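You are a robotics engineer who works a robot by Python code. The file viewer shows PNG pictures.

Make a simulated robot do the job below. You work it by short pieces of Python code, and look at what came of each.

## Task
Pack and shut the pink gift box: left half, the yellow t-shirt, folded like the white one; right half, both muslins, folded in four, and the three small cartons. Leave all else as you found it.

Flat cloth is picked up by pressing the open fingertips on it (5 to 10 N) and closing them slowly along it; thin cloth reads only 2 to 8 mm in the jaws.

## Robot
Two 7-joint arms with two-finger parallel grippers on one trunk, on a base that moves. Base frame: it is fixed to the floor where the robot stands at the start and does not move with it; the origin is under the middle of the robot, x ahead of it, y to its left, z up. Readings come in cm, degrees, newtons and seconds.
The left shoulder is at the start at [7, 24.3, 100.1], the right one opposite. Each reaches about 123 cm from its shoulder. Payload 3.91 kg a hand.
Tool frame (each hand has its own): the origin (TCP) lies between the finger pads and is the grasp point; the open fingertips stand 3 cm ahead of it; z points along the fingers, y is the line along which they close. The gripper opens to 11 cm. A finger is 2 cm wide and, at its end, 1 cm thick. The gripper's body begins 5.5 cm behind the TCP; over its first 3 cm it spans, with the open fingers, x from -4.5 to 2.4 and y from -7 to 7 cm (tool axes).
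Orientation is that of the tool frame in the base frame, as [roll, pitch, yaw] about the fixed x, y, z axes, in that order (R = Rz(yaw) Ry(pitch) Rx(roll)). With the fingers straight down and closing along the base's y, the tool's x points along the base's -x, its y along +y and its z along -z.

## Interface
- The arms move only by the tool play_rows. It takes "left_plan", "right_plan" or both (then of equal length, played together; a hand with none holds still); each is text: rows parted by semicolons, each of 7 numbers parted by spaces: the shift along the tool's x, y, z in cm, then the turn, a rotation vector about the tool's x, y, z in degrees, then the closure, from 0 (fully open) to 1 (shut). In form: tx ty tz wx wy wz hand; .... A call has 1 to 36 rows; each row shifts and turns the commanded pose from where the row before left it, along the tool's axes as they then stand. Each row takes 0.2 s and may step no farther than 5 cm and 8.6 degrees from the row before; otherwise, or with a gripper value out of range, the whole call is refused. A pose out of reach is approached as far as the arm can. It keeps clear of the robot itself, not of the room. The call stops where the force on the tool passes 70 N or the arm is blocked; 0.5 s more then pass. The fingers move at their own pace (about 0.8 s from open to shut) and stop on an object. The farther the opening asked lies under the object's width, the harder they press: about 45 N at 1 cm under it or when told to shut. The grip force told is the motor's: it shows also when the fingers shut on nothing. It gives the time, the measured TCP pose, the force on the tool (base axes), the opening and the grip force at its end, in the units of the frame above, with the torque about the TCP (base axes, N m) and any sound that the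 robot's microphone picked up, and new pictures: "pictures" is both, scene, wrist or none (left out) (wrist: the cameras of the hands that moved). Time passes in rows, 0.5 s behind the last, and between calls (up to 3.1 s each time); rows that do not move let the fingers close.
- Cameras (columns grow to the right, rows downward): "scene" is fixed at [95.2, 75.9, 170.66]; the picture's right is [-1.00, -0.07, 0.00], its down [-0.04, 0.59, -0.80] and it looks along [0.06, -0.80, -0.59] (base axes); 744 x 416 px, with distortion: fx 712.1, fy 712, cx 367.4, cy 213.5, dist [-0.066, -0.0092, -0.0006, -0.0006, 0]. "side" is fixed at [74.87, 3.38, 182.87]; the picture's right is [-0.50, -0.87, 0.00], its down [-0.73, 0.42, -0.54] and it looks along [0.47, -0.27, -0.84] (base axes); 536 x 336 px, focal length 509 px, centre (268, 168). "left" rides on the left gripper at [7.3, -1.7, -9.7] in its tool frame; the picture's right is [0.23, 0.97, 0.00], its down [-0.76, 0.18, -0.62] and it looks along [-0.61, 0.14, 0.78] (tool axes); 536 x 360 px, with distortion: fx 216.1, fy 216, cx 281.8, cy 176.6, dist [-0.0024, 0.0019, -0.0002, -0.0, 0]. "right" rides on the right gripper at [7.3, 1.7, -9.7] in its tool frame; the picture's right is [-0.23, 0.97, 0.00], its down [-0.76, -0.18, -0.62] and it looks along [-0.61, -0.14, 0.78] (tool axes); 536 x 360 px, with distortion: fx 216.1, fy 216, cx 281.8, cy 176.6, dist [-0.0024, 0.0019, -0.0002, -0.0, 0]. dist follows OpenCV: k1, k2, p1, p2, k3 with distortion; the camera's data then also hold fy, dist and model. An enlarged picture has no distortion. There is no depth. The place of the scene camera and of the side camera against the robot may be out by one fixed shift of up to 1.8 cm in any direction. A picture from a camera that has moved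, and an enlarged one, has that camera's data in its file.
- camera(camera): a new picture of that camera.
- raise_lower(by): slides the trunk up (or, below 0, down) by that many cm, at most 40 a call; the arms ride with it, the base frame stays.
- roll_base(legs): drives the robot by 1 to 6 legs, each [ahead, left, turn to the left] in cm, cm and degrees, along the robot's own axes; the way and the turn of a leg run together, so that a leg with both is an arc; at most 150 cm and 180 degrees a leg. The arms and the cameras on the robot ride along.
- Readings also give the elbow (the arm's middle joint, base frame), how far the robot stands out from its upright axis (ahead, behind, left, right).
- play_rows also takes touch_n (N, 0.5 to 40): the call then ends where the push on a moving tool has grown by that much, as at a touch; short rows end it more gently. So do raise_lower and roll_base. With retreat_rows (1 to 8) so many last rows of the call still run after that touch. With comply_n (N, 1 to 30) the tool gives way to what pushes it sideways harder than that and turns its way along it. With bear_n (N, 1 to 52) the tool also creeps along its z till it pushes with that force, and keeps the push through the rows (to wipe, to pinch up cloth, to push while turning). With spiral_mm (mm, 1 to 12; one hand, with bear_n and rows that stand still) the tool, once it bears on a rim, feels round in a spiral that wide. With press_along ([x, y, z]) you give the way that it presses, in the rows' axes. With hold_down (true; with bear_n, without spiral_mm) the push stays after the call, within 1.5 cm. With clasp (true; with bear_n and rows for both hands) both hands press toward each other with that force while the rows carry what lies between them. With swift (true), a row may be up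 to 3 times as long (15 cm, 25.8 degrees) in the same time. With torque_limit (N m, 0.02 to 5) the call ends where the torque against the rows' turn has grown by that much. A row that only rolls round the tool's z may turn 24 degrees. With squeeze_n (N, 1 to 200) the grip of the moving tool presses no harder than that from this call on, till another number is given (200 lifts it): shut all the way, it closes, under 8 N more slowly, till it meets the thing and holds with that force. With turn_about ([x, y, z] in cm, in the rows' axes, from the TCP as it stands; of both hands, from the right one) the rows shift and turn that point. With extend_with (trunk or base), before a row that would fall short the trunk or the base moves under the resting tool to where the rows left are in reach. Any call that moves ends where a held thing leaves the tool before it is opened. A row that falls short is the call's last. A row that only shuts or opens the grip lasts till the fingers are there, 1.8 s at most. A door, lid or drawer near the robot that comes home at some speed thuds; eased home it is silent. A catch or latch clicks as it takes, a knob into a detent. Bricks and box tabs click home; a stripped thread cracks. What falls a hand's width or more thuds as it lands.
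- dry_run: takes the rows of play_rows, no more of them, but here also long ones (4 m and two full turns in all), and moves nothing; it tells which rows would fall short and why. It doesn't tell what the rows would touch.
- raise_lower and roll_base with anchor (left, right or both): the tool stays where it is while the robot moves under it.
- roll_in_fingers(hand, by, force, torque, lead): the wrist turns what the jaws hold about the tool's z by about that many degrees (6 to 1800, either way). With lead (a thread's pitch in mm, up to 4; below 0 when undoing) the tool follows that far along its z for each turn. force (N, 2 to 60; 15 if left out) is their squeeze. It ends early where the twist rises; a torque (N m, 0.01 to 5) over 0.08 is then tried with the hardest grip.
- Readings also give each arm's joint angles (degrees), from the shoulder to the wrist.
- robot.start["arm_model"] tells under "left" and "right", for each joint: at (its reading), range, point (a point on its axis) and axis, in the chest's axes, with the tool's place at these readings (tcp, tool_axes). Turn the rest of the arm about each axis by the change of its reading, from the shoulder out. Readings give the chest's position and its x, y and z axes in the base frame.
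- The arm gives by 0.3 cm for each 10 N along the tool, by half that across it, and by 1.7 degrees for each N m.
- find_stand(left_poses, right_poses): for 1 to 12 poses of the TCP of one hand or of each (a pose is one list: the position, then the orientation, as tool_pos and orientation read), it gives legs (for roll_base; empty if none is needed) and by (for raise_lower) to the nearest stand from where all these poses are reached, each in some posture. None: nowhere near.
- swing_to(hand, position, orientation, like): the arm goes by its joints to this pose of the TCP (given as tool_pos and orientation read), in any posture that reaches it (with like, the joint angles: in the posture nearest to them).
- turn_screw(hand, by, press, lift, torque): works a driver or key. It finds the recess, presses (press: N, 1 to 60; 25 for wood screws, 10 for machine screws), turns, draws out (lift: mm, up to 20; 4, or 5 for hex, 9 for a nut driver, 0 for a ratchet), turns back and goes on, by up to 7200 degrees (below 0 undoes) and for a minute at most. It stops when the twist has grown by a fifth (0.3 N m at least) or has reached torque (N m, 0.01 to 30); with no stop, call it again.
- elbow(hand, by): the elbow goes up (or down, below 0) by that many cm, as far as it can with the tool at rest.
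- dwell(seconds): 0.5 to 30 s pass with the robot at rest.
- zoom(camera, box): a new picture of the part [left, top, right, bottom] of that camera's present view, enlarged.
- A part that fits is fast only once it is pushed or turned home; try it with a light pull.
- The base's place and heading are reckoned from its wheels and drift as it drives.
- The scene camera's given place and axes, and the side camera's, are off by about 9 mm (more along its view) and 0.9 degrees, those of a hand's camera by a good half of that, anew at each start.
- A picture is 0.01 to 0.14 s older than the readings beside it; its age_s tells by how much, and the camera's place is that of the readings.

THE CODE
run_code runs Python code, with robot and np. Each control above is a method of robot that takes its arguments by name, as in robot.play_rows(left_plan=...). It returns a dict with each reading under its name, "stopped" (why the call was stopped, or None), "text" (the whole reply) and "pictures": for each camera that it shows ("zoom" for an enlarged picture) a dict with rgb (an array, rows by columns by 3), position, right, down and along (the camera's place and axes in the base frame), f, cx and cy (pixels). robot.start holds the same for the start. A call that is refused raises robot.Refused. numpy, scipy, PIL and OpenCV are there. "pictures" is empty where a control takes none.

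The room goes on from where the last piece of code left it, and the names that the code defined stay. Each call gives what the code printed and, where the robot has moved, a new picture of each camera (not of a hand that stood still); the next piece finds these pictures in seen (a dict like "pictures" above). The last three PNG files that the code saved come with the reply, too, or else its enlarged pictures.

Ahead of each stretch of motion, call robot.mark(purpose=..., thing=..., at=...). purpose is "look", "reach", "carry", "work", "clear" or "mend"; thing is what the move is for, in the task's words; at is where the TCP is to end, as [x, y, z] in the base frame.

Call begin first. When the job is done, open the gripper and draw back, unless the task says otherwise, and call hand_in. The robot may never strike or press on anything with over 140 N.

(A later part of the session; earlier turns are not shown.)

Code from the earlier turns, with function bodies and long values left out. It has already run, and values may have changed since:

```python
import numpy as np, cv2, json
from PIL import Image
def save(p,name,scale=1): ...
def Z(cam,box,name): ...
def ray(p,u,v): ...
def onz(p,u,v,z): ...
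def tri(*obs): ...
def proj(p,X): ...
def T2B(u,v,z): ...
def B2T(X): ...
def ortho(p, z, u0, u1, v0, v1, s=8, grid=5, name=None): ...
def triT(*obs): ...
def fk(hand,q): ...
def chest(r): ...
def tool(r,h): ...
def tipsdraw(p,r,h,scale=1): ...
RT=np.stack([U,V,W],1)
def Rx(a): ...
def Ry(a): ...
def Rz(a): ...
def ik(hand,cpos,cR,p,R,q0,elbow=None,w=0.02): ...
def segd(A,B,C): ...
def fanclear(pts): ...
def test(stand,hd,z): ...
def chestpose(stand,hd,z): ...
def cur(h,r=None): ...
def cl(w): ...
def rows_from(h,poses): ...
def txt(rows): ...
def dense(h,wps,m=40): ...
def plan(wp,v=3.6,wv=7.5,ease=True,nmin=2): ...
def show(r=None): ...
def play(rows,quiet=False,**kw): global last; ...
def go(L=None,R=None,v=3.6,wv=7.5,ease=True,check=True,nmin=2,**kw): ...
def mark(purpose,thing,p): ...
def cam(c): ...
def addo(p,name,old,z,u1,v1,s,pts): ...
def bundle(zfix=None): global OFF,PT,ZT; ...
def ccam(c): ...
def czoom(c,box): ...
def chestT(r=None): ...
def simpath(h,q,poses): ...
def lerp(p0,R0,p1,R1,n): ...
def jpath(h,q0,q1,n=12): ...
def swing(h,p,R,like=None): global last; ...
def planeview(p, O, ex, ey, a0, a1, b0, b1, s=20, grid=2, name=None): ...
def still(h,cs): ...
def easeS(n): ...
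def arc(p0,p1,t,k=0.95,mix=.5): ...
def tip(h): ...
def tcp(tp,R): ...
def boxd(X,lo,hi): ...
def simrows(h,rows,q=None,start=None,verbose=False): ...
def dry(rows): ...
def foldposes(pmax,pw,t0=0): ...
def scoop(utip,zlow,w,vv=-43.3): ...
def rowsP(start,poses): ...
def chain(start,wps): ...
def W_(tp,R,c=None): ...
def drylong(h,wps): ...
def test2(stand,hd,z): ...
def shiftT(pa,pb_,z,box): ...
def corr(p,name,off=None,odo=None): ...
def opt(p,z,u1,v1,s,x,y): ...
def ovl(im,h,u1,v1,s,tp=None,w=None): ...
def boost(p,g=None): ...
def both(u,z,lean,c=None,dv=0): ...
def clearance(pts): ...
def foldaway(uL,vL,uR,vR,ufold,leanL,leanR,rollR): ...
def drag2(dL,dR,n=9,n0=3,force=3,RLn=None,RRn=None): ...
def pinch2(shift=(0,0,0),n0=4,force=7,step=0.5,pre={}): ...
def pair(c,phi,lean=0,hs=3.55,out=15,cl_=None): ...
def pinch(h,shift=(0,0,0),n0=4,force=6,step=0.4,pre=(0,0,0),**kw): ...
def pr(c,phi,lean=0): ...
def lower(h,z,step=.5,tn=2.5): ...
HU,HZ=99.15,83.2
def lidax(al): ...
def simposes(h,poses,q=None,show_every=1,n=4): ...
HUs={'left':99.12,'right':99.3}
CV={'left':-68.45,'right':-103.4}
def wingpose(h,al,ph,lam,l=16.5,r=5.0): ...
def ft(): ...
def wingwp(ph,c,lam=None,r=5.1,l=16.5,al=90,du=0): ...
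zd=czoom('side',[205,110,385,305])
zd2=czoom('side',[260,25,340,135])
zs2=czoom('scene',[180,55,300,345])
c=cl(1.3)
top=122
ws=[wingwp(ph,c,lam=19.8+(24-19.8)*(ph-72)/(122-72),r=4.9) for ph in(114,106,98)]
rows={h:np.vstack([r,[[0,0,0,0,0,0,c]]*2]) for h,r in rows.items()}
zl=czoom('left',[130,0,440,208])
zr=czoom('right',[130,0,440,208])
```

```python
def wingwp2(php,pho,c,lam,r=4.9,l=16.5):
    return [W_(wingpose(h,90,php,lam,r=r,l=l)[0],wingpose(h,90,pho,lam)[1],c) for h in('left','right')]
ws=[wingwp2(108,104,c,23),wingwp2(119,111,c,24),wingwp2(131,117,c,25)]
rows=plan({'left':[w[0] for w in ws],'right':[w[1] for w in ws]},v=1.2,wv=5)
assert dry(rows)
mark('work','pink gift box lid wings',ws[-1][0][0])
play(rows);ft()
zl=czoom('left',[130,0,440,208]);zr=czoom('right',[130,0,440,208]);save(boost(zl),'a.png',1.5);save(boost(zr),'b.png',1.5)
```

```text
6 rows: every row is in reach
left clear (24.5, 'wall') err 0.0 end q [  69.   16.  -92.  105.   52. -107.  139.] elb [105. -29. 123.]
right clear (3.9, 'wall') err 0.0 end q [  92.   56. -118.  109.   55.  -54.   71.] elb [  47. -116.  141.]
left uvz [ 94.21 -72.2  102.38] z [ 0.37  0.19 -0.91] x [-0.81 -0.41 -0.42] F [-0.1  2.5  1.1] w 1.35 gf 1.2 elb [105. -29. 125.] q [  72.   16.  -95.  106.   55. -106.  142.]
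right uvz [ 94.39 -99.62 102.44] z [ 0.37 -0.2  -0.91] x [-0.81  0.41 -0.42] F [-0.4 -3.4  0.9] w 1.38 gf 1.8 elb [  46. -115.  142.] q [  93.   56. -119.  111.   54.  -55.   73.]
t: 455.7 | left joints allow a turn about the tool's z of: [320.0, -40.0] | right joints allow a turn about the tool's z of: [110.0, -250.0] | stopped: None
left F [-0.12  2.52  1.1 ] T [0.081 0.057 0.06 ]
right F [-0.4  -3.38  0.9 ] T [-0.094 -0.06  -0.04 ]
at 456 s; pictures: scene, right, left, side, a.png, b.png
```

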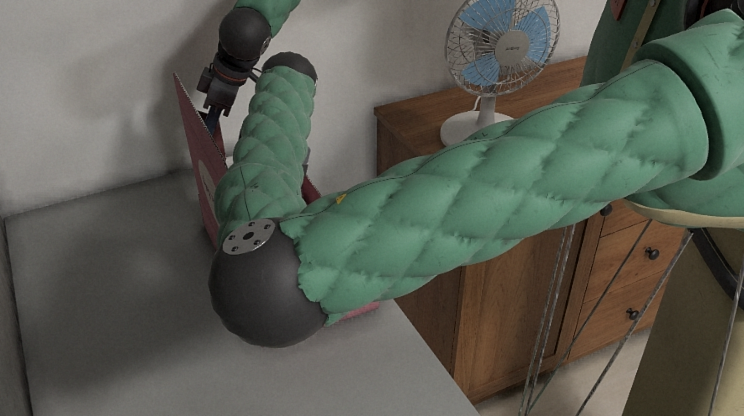

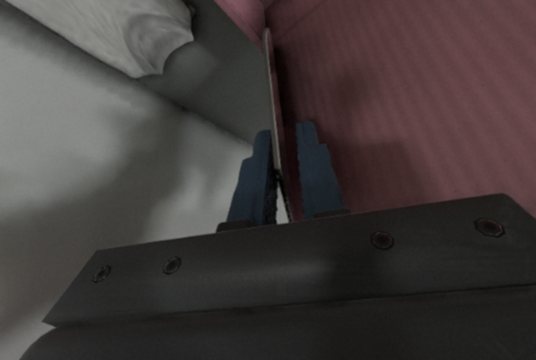

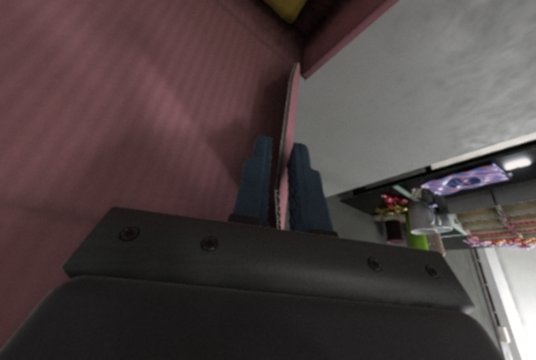

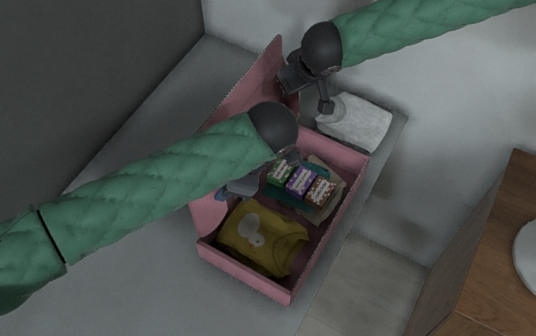

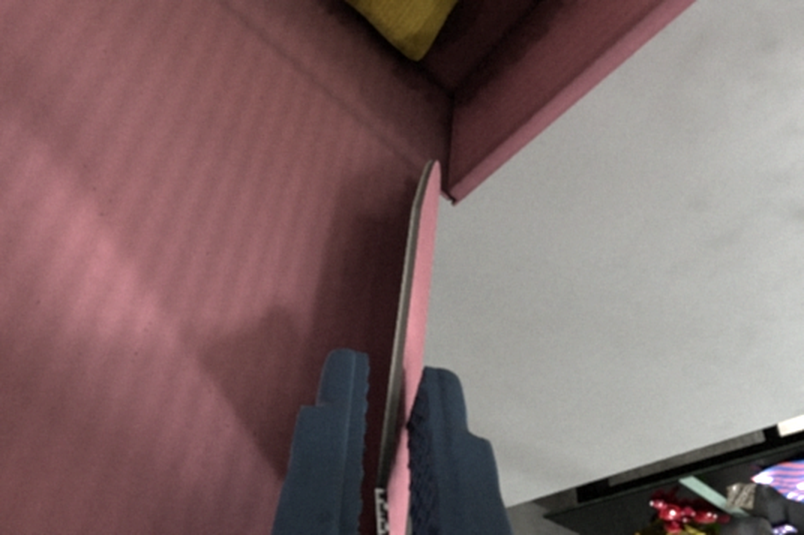

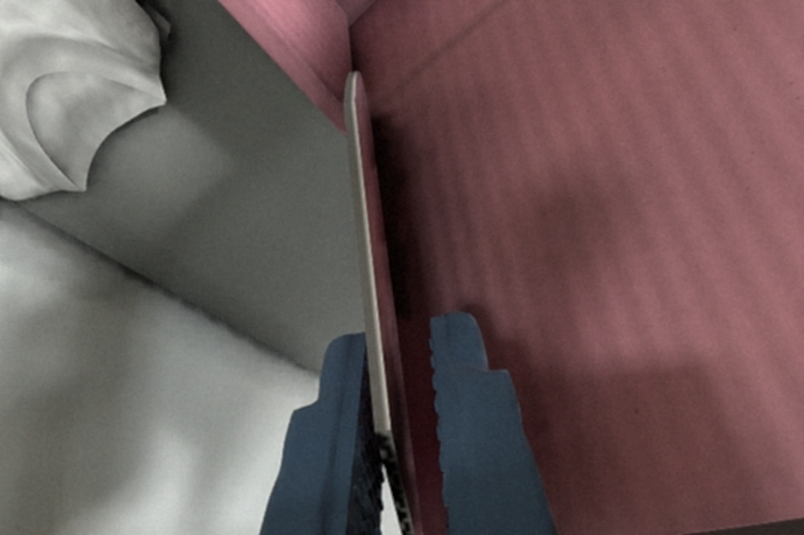

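```python
c2=cl(2.6)
def shiftw(w,d): return [(p+np.array(d,float),R,c_) for p,R,c_ in w]
ws=[shiftw(wingwp2(112,106,c,24),(0,.3,0)),shiftw(wingwp2(92,95,c2,22),(0,.7,0))]
rows=plan({'left':[w[0] for w in ws],'right':[w[1] for w in ws]},v=1.3,wv=5)
assert dry(rows)
mark('work','pink gift box lid wings',ws[-1][0][0])
play(rows);ft()
zl=czoom('left',[130,0,440,208]);zr=czoom('right',[130,0,440,208]);save(boost(zl),'a.png',2);save(boost(zr),'b.png',2)
zd=czoom('side',[185,110,385,315]);ortho(boost(zd),83.2,72,102,-108,-62,22,grid=2,name='c.png')
```

```text
7 rows: every row is in reach
left clear (23.5, 'wall') err 0.0 end q [ 74.  23. -99. 114.  52. -96. 124.] elb [107. -24. 127.]
right clear (3.9, 'wall') err 0.0 end q [  96.   58. -122.  106.   70.  -44.   38.] elb [  44. -116.  143.]
left uvz [ 93.16 -68.1  102.5 ] z [ 0.37  0.03 -0.93] x [-0.92 -0.08 -0.37] F [-0.   0.4  0.5] w 2.64 gf 0.2 elb [107. -23. 128.] q [ 74.  23. -98. 116.  52. -96. 125.]
right uvz [  93.33 -102.34  102.43] z [ 0.38 -0.03 -0.93] x [-0.92  0.08 -0.38] F [-0.8 -0.7  0.3] w 2.58 gf 0.4 elb [  43. -116.  144.] q [  96.   59. -122.  108.   69.  -44.   38.]
t: 457.9 | left joints allow a turn about the tool's z of: [320.0, -70.0] | right joints allow a turn about the tool's z of: [140.0, -210.0] | stopped: None
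left F [-0.02  0.36  0.5 ] T [0.043 0.033 0.   ]
right F [-0.77 -0.7   0.3 ] T [-0.034 -0.038  0.01 ]
at 458 s; pictures: scene, right, left, side, a.png, b.png, c.png
```

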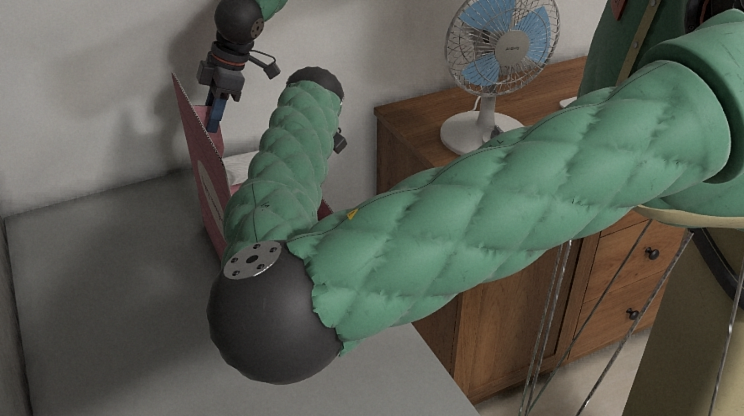

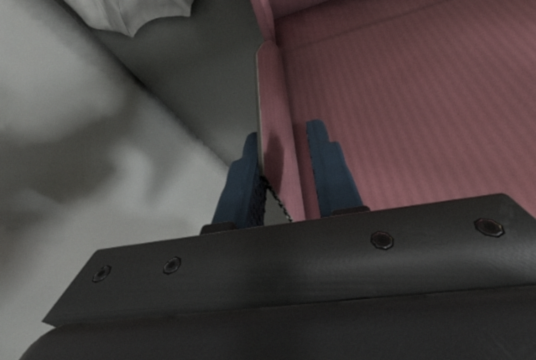

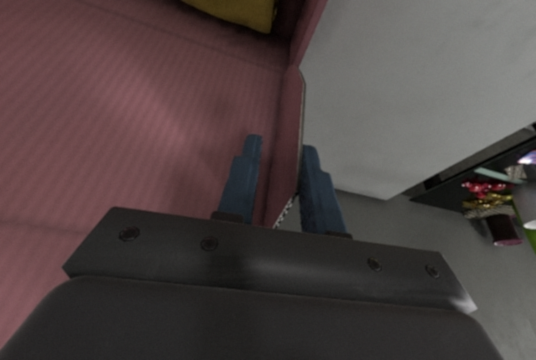

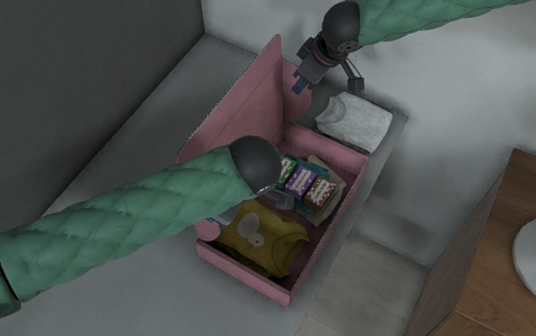

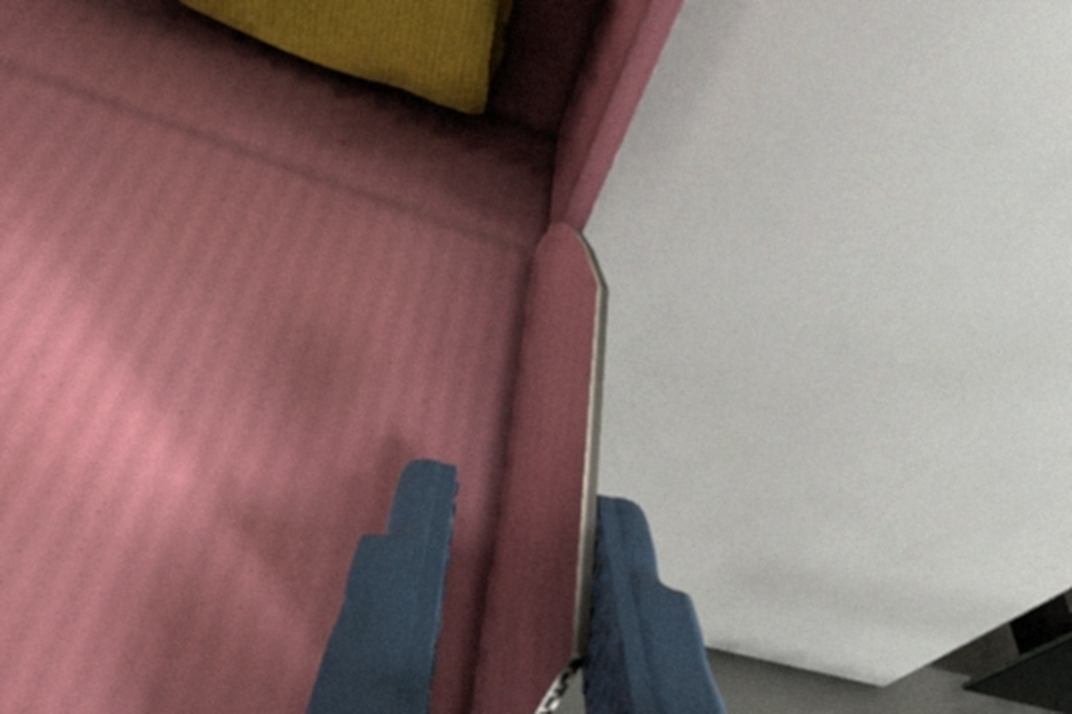

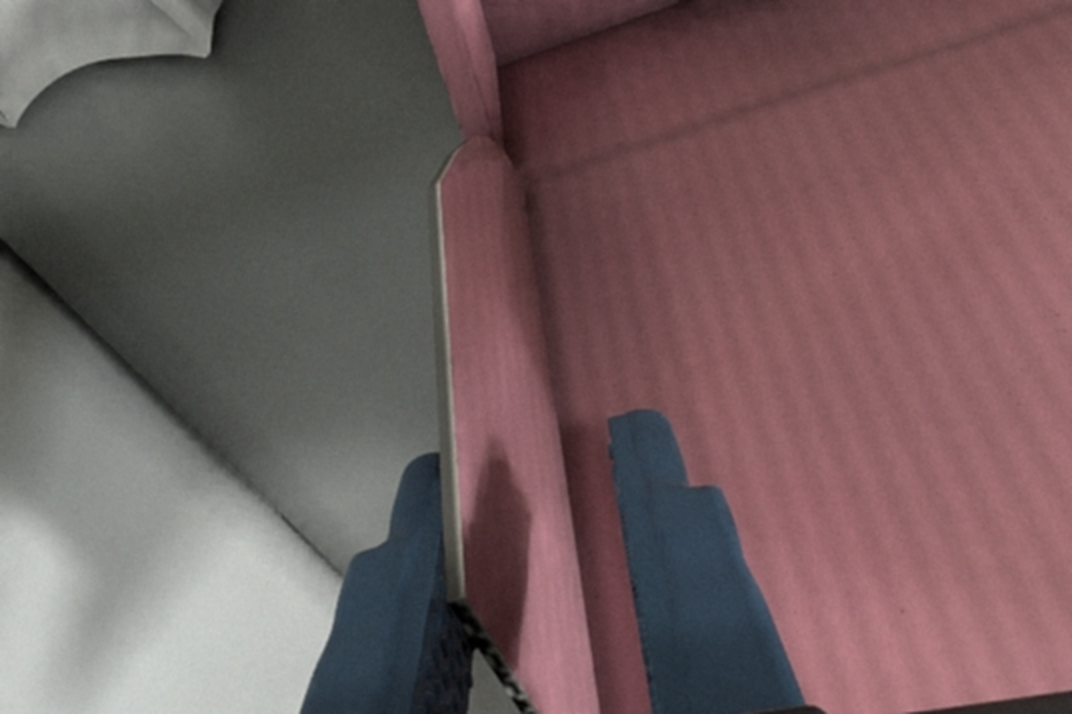

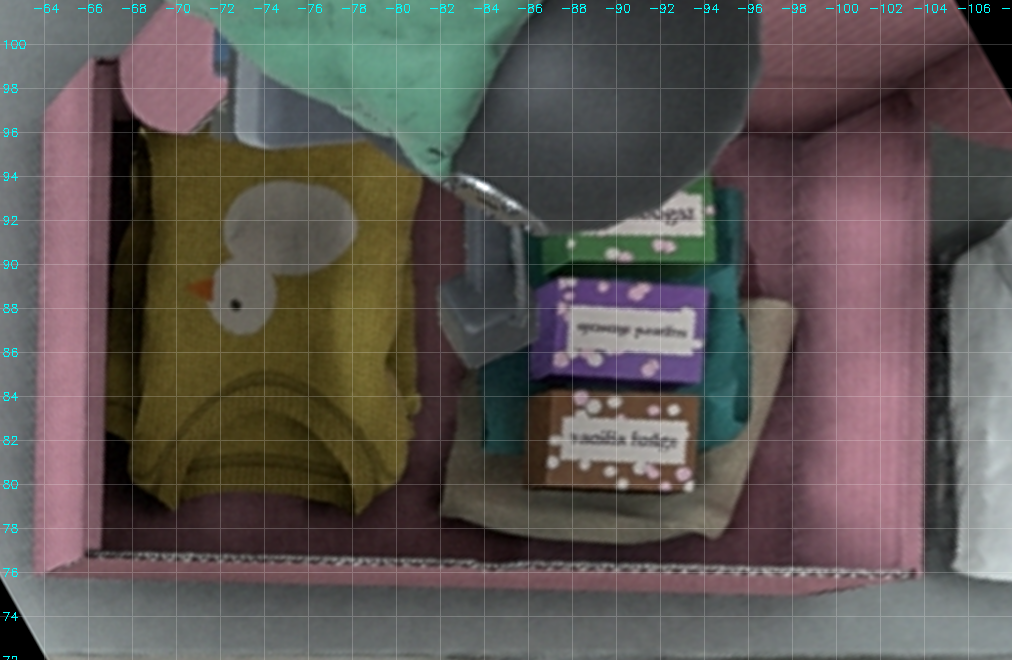

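```python
play({**still('left',[cl(5.5)]),**still('right',[cl(5.5)])});ft()
zl=czoom('left',[200,20,380,230]);zr=czoom('right',[180,0,360,230]);save(boost(zl),'a.png',2);save(boost(zr),'b.png',2)
```

```text
left uvz [ 93.14 -68.19 102.45] z [ 0.37  0.03 -0.93] x [-0.92 -0.08 -0.37] F [ 0.  -0.1  0.2] w 5.55 gf 0.3 elb [107. -23. 128.] q [ 74.  23. -98. 115.  52. -96. 125.]
right uvz [  93.38 -102.35  102.45] z [ 0.38 -0.03 -0.93] x [-0.92  0.08 -0.38] F [-0.3 -0.3  0.1] w 5.49 gf 0.3 elb [  43. -116.  144.] q [  96.   59. -122.  108.   69.  -44.   38.]
t: 458.7 | left joints allow a turn about the tool's z of: [320.0, -70.0] | right joints allow a turn about the tool's z of: [140.0, -210.0] | stopped: None
left F [ 0.03 -0.14  0.2 ] T [ 0.031 -0.007 -0.01 ]
right F [-0.29 -0.29  0.1 ] T [-0.007 -0.031  0.01 ]
at 459 s; pictures: scene, right, left, side, a.png, b.png
```

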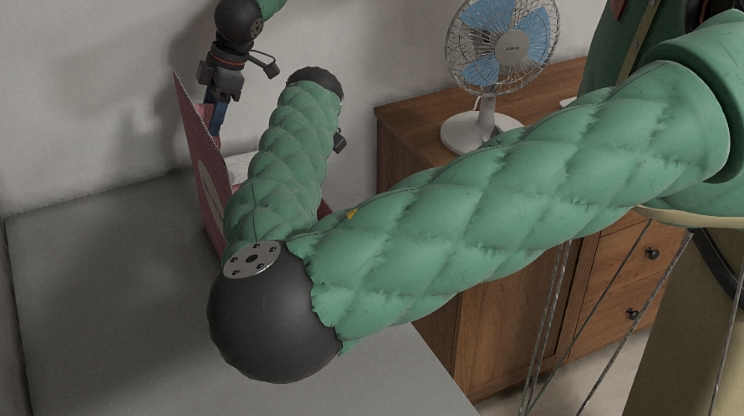

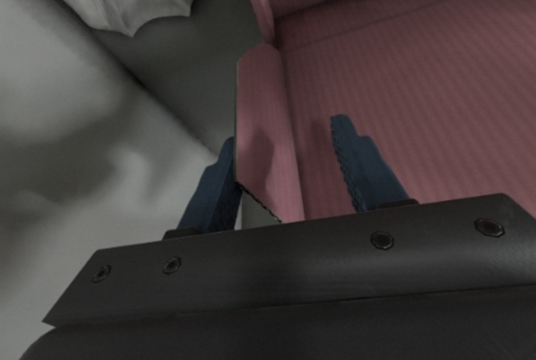

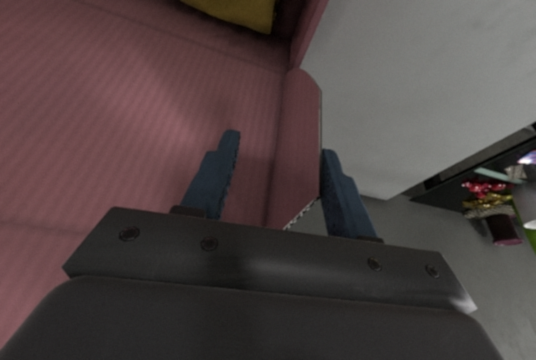

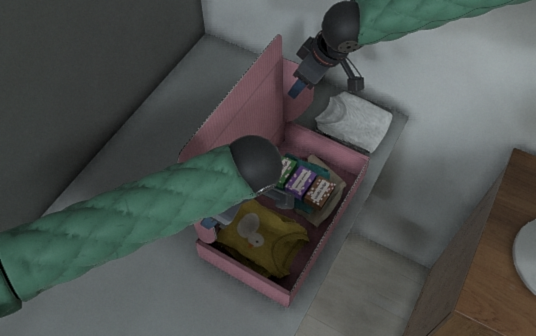

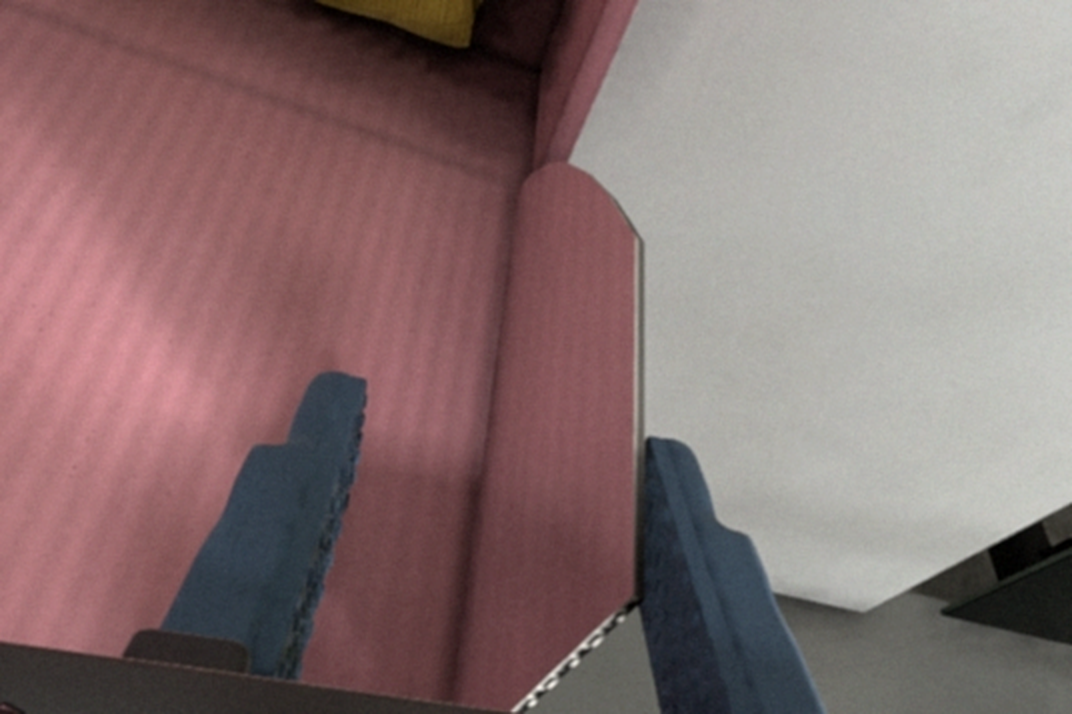

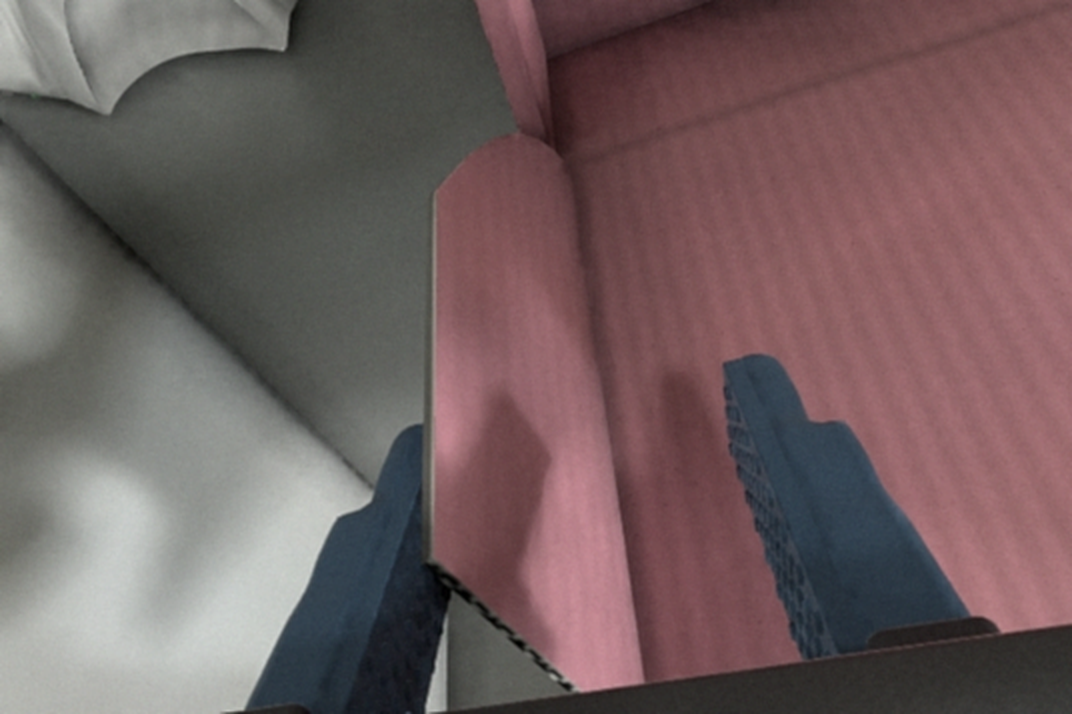

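```python
print(HZ,HUs,CV)
save(boost(ccam('scene')),'a.png',2)
save(boost(ccam('side')),'b.png',2)
```

```text
83.2 {'left': 99.12, 'right': 99.3} {'left': -68.45, 'right': -103.4}
at 459 s; pictures: a.png, b.png
```

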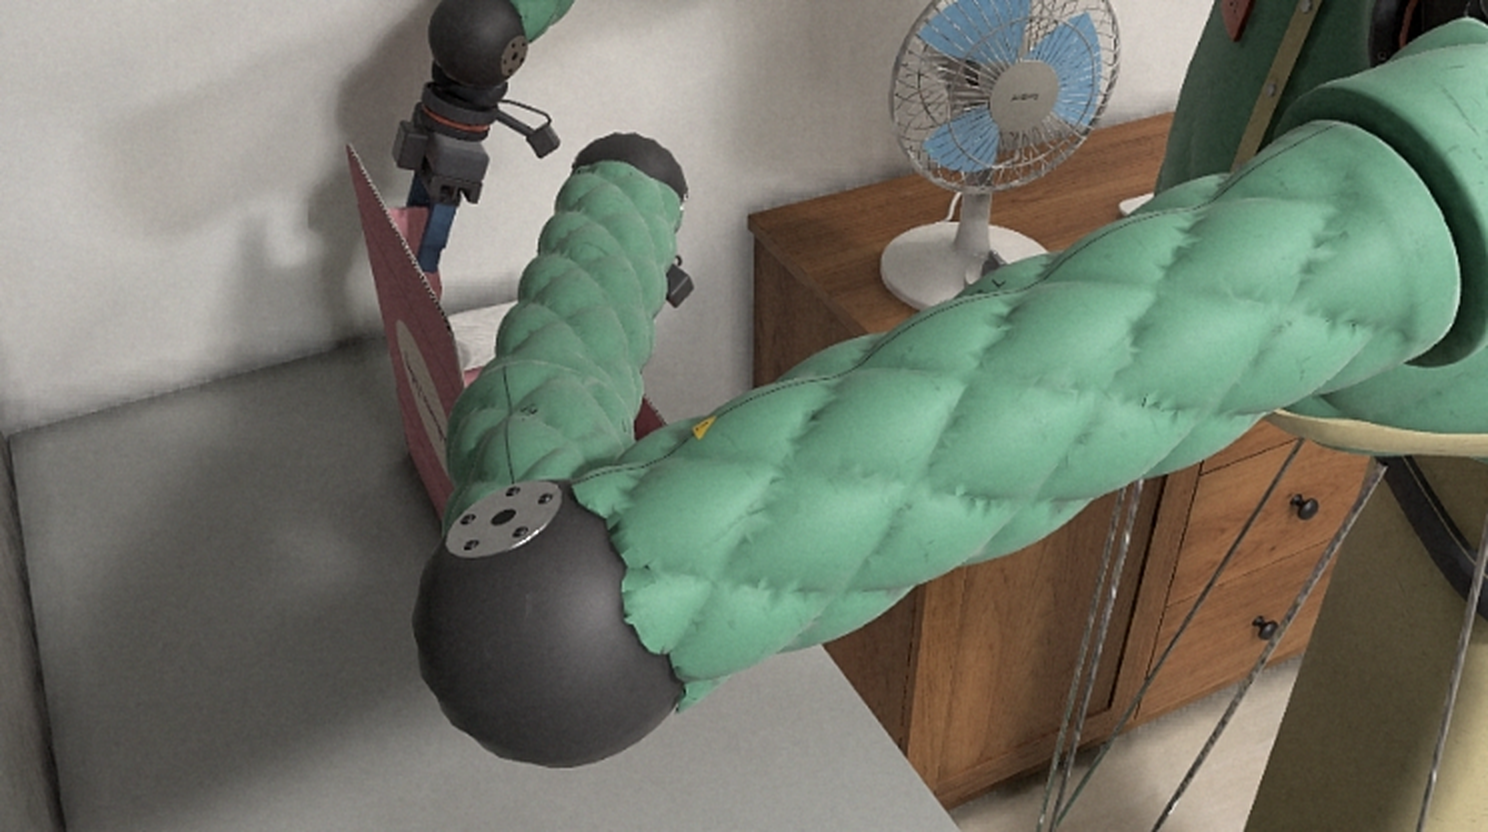

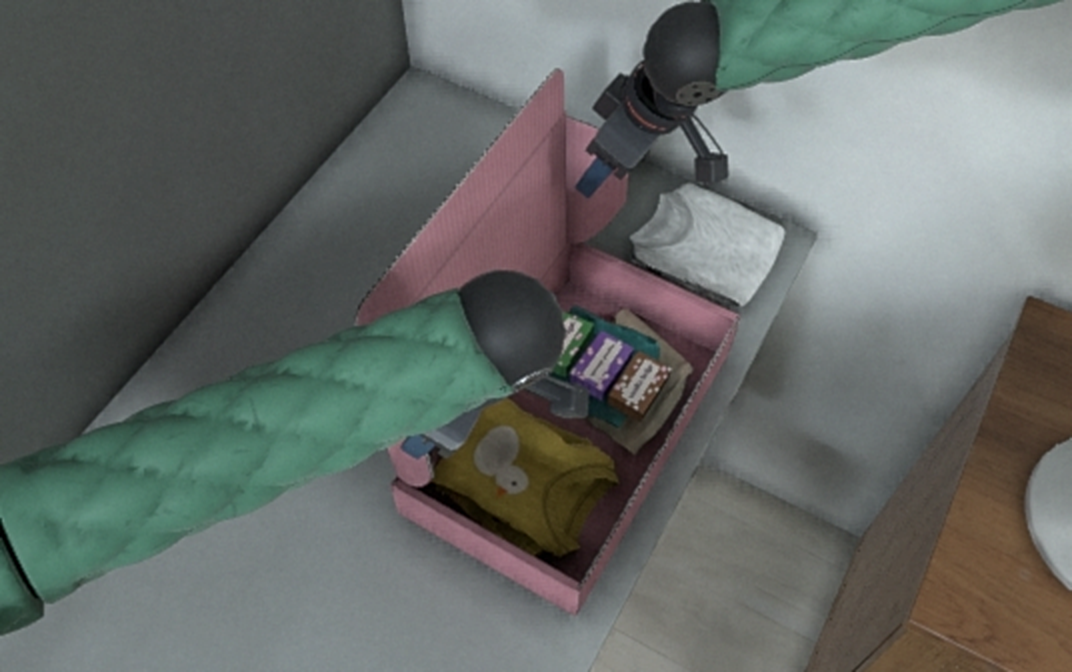

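```python
show();ft()
save(boost(ccam('left')),'a.png',2)
save(boost(ccam('right')),'b.png',2)
save(boost(czoom('side',[160,20,400,320])),'c.png',1)
```

```text
left uvz [ 93.14 -68.19 102.45] z [ 0.37  0.03 -0.93] x [-0.92 -0.08 -0.37] F [ 0.  -0.1  0.2] w 5.55 gf 0.3 elb [107. -23. 128.] q [ 74.  23. -98. 115.  52. -96. 125.]
right uvz [  93.38 -102.35  102.45] z [ 0.38 -0.03 -0.93] x [-0.92  0.08 -0.38] F [-0.3 -0.3  0.1] w 5.49 gf 0.3 elb [  43. -116.  144.] q [  96.   59. -122.  108.   69.  -44.   38.]
t: 458.7 | left joints allow a turn about the tool's z of: [320.0, -70.0] | right joints allow a turn about the tool's z of: [140.0, -210.0] | stopped: None
left F [ 0.03 -0.14  0.2 ] T [ 0.031 -0.007 -0.01 ]
right F [-0.29 -0.29  0.1 ] T [-0.007 -0.031  0.01 ]
at 459 s; pictures: a.png, b.png, c.png
```

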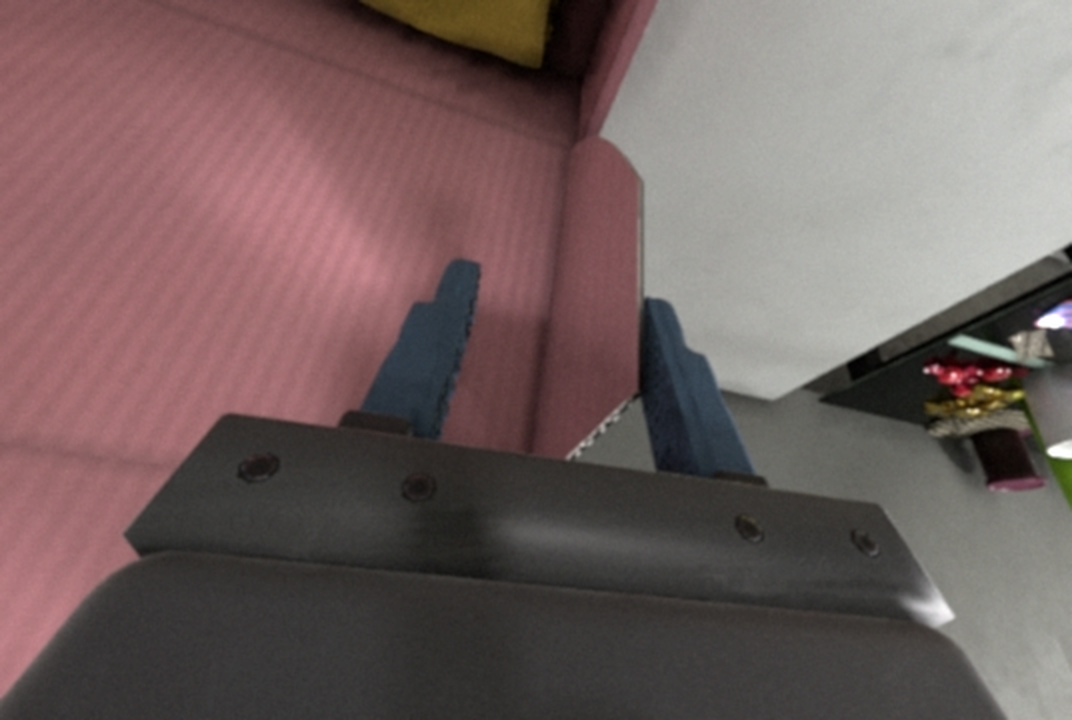

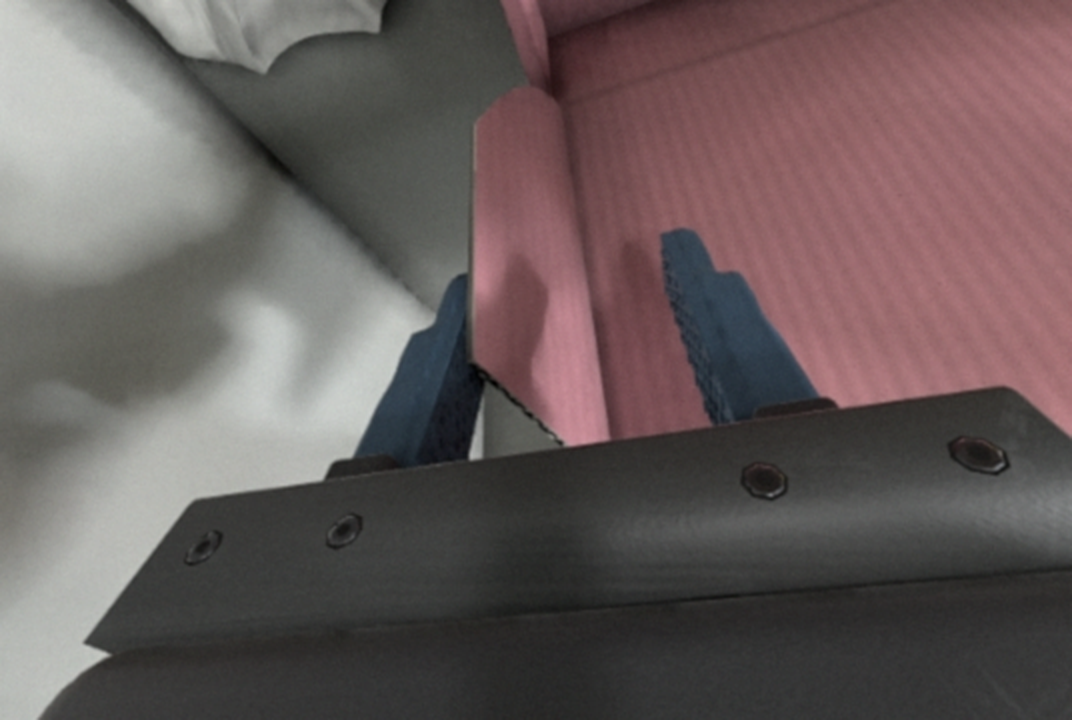

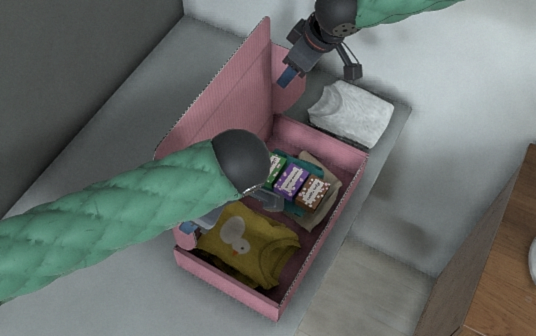

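```python
BX=dict(u=98.9,v=-84.8,yaw=-1.3,hw=17.7,z=83.2)
def bframe(B=None):
    B=B or BX;return np.array([B['u'],B['v'],B['z']]),Rz(B['yaw'])
def wire(al,phL,phR,fl,B=None):
    B=B or BX;O,Q=bframe(B);e,n=lidax(al);y=np.array([0,1.,0]);hw=B['hw'];Ls=[]
    Ls.append([hw*y,hw*y+22*e,-hw*y+22*e,-hw*y,hw*y])
    for s,ph in((1,phL),(-1,phR)):
        p=np.radians(ph);d=s*y*np.cos(p)+n*np.sin(p)
        Ls.append([s*hw*y+21.8*e,s*hw*y+19.1*e+6.9*d,s*hw*y+12*e+6.9*d])
    f=e*np.cos(np.radians(fl))+n*np.sin(np.radians(fl))
    Ls.append([(hw-.6)*y+22*e,(hw-.6)*y+22*e+7.2*f,-(hw-.6)*y+22*e+7.2*f,-(hw-.6)*y+22*e])
    Ls.append([[0,18.15,0],[-22.4,18.15,0],[-22.4,-18.15,0],[0,-18.15,0]])
    Ls.append([[0,18.9,0],[-22.4,18.9,0],[-22.4,-18.9,0],[0,-18.9,0]])
    return [np.array(L,float)@Q.T+O for L in Ls]
def drawwire(p,Ls,name,scale=2,col=(0,255,0)):
    im=np.array(Image.fromarray(p['rgb']).resize((int(p['rgb'].shape[1]*scale),int(p['rgb'].shape[0]*scale)),Image.LANCZOS))
    for L in Ls:
        for a,b in zip(L[:-1],L[1:]):
            X=(a+np.linspace(0,1,40)[:,None]*(b-a))@RT.T
            Xc=X-np.array(p['position']);dep=Xc@p['along'];ok=(dep>1)&(np.hypot(Xc@p['right'],Xc@p['down'])<2*dep)
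            for q in (proj(p,X[ok]) if ok.any() else []):
                cv2.circle(im,(int(round((q[0]+.5)*scale-.5)),int(round((q[1]+.5)*scale-.5))),1,col,-1)
    Image.fromarray(im).save(name)
pL=boost(ccam('left'));pR=boost(ccam('right'));pS=boost(czoom('side',[170,25,390,320]))
Ls=wire(90,75,68,0)
drawwire(pL,Ls,'a.png');drawwire(pR,Ls,'b.png');drawwire(pS,Ls,'c.png',2.5)
```

```text
at 459 s; pictures: a.png, b.png, c.png
```

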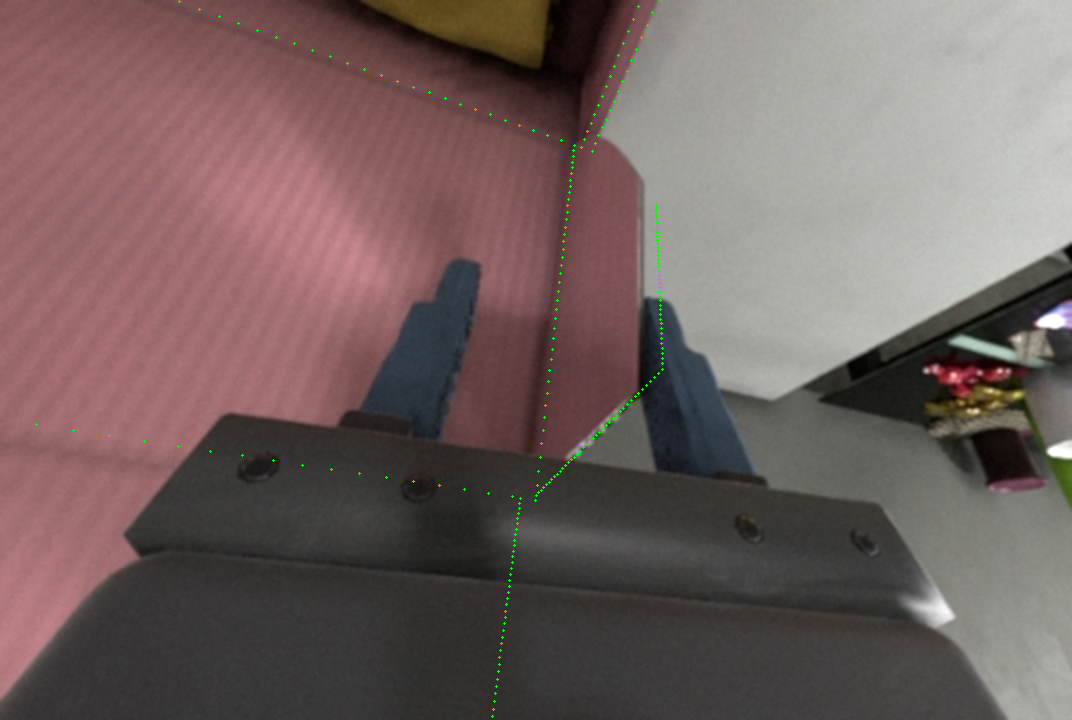

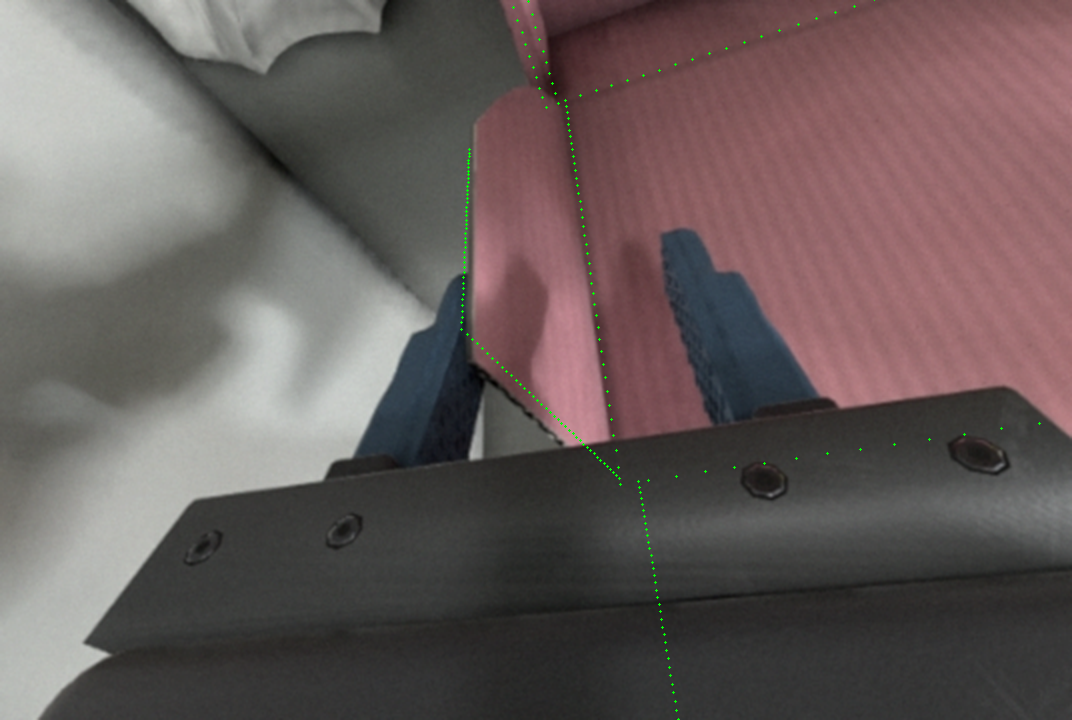

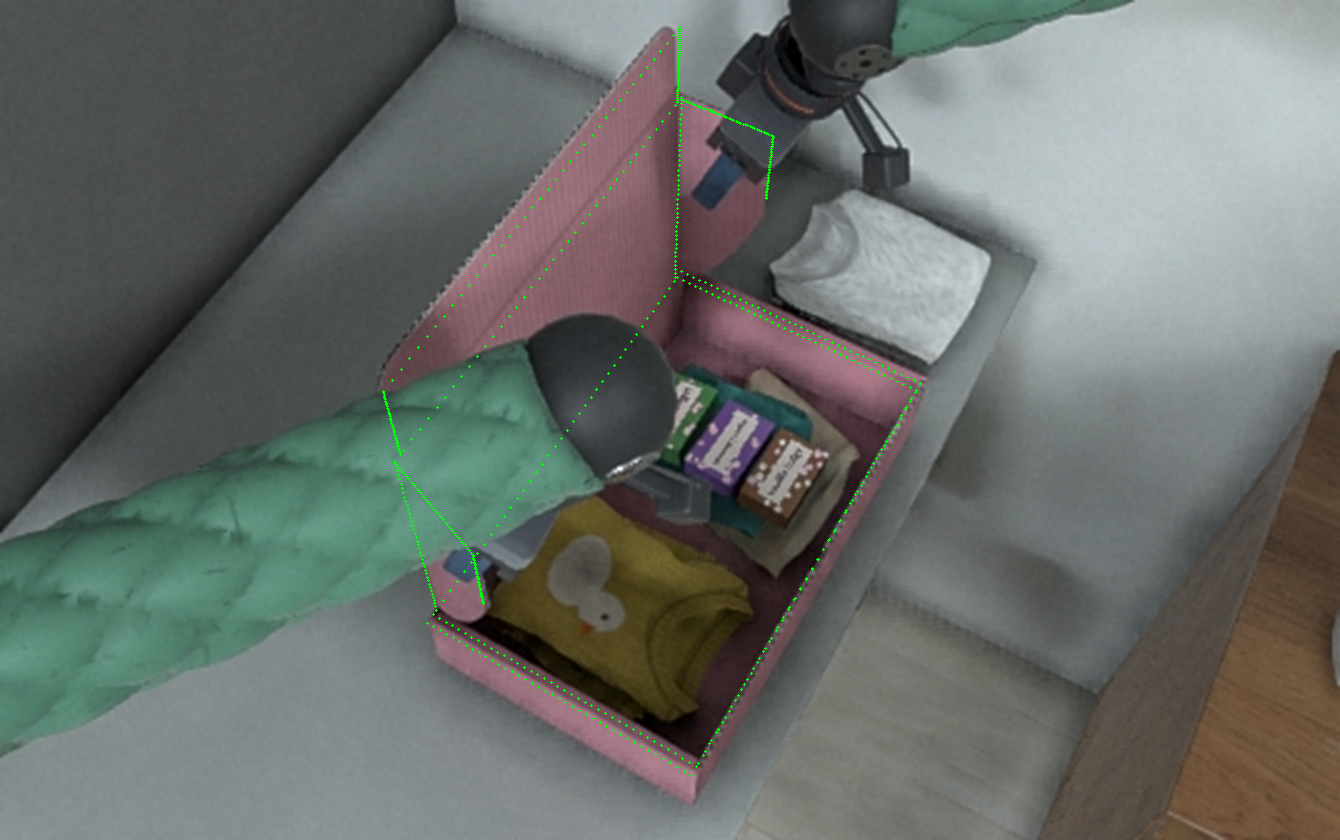

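```python
def wp2(h,al,ph,lam,l=17.0,r=5.6,B=None):
    B=B or BX;O,Q=bframe(B);e,n=lidax(al);s=1 if h=='left' else -1;p=np.radians(ph);la=np.radians(lam)
    d=np.array([0,s,0])*np.cos(p)+n*np.sin(p)
    z=-e*np.cos(la)-d*np.sin(la);x=d*np.cos(la)-e*np.sin(la)
    return O+Q@(np.array([0,s*B['hw'],0])+l*e+r*d),Q@np.c_[x,np.cross(z,x),z]
for h in('left','right'):
    print(tip(h).round(1),wp2(h,90,94,6)[0].round(1))
    simposes(h,[wp2(h,a,94,6) for a in(90,80,70,60,50,40,33,26)])
```

```text
[ 94.3 -68.1  99.7] [ 93.7 -67.4 100.2]
l 0 [ 93.7 -67.4 100.2] q [ 72.  26. -93. 113.  65. -89. 115.] err 0.0 elb [107. -20. 126.] wr [ 91. -67. 122.] (23.0, 'bottles')
l 1 [ 90.8 -67.3  99. ] q [ 72.  23. -97. 117.  55. -93. 123.] err 0.0 elb [107. -23. 126.] wr [ 85. -67. 120.] (23.3, 'bottles')
l 2 [ 88.2 -67.2  97.3] q [  71.   20. -102.  119.   45.  -99.  130.] err 0.0 elb [106. -26. 125.] wr [ 79. -67. 117.] (24.0, 'wall')
l 3 [ 86.  -67.2  95.1] q [  71.   15. -108.  119.   36. -105.  136.] err 0.0 elb [105. -30. 123.] wr [ 73. -67. 113.] (24.8, 'box')
l 4 [ 84.1 -67.2  92.6] q [  69.   11. -114.  117.   28. -111.  141.] err 0.0 elb [103. -34. 122.] wr [ 68. -67. 108.] (21.0, 'box')
l 5 [ 82.7 -67.1  89.8] q [  72.    3. -125.  114.   27. -115.  151.] err 0.0 elb [101. -41. 124.] wr [ 64. -67. 102.] (17.4, 'box')
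l 6 [ 82.  -67.1  87.8] q [  77.   -6. -136.  110.   34. -115.  162.] err 0.0 elb [ 98. -48. 127.] wr [ 62. -67.  98.] (15.1, 'box')
l 7 [ 81.6 -67.1  85.6] q [  78.  -15. -144.  106.   40. -115.  171.] err 0.0 elb [ 94. -54. 129.] wr [ 61. -67.  93.] (13.2, 'box')
[  94.5 -102.4   99.7] [  92.9 -102.   100.2]
r 0 [  92.9 -102.   100.2] q [  98.   54. -123.  102.   86.  -58.   29.] err 0.0 elb [  48. -115.  145.] wr [  91. -102.  122.] (4.1, 'wall')
r 1 [  90.1 -101.9   99. ] q [  97.   60. -124.  109.   74.  -49.   35.] err 0.0 elb [  42. -116.  144.] wr [  84. -102.  120.] (3.6, 'wall')
r 2 [  87.4 -101.9   97.3] q [  93.   66. -123.  114.   59.  -40.   43.] err 0.0 elb [  37. -117.  141.] wr [  78. -101.  117.] (3.1, 'wall')
r 3 [  85.2 -101.8   95.1] q [  85.   71. -120.  116.   40.  -32.   54.] err 0.0 elb [  32. -117.  139.] wr [  72. -101.  113.] (3.1, 'wall')
r 4 [  83.3 -101.8   92.6] q [  71.   74. -111.  117.   14.  -25.   72.] err 0.0 elb [  28. -116.  135.] wr [  67. -101.  108.] (0.1, 'fan')
r 5 [  81.9 -101.7   89.8] q [ 52.  75. -96. 114. -21. -22.  99.] err 0.0 elb [  25. -115.  131.] wr [  64. -101.  102.] (-5.6, 'fan')
r 6 [  81.2 -101.7   87.8] q [ 39.  74. -86. 112. -48. -23. 120.] err 0.0 elb [  24. -114.  128.] wr [  62. -101.   98.] (-5.8, 'fan')
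r 7 [  80.8 -101.7   85.6] q [ 33.  72. -83. 108. -69. -28. 139.] err 0.0 elb [  24. -113.  125.] wr [  60. -101.   93.] (-5.9, 'fan')
at 459 s; pictures: none, as the robot has not moved
```

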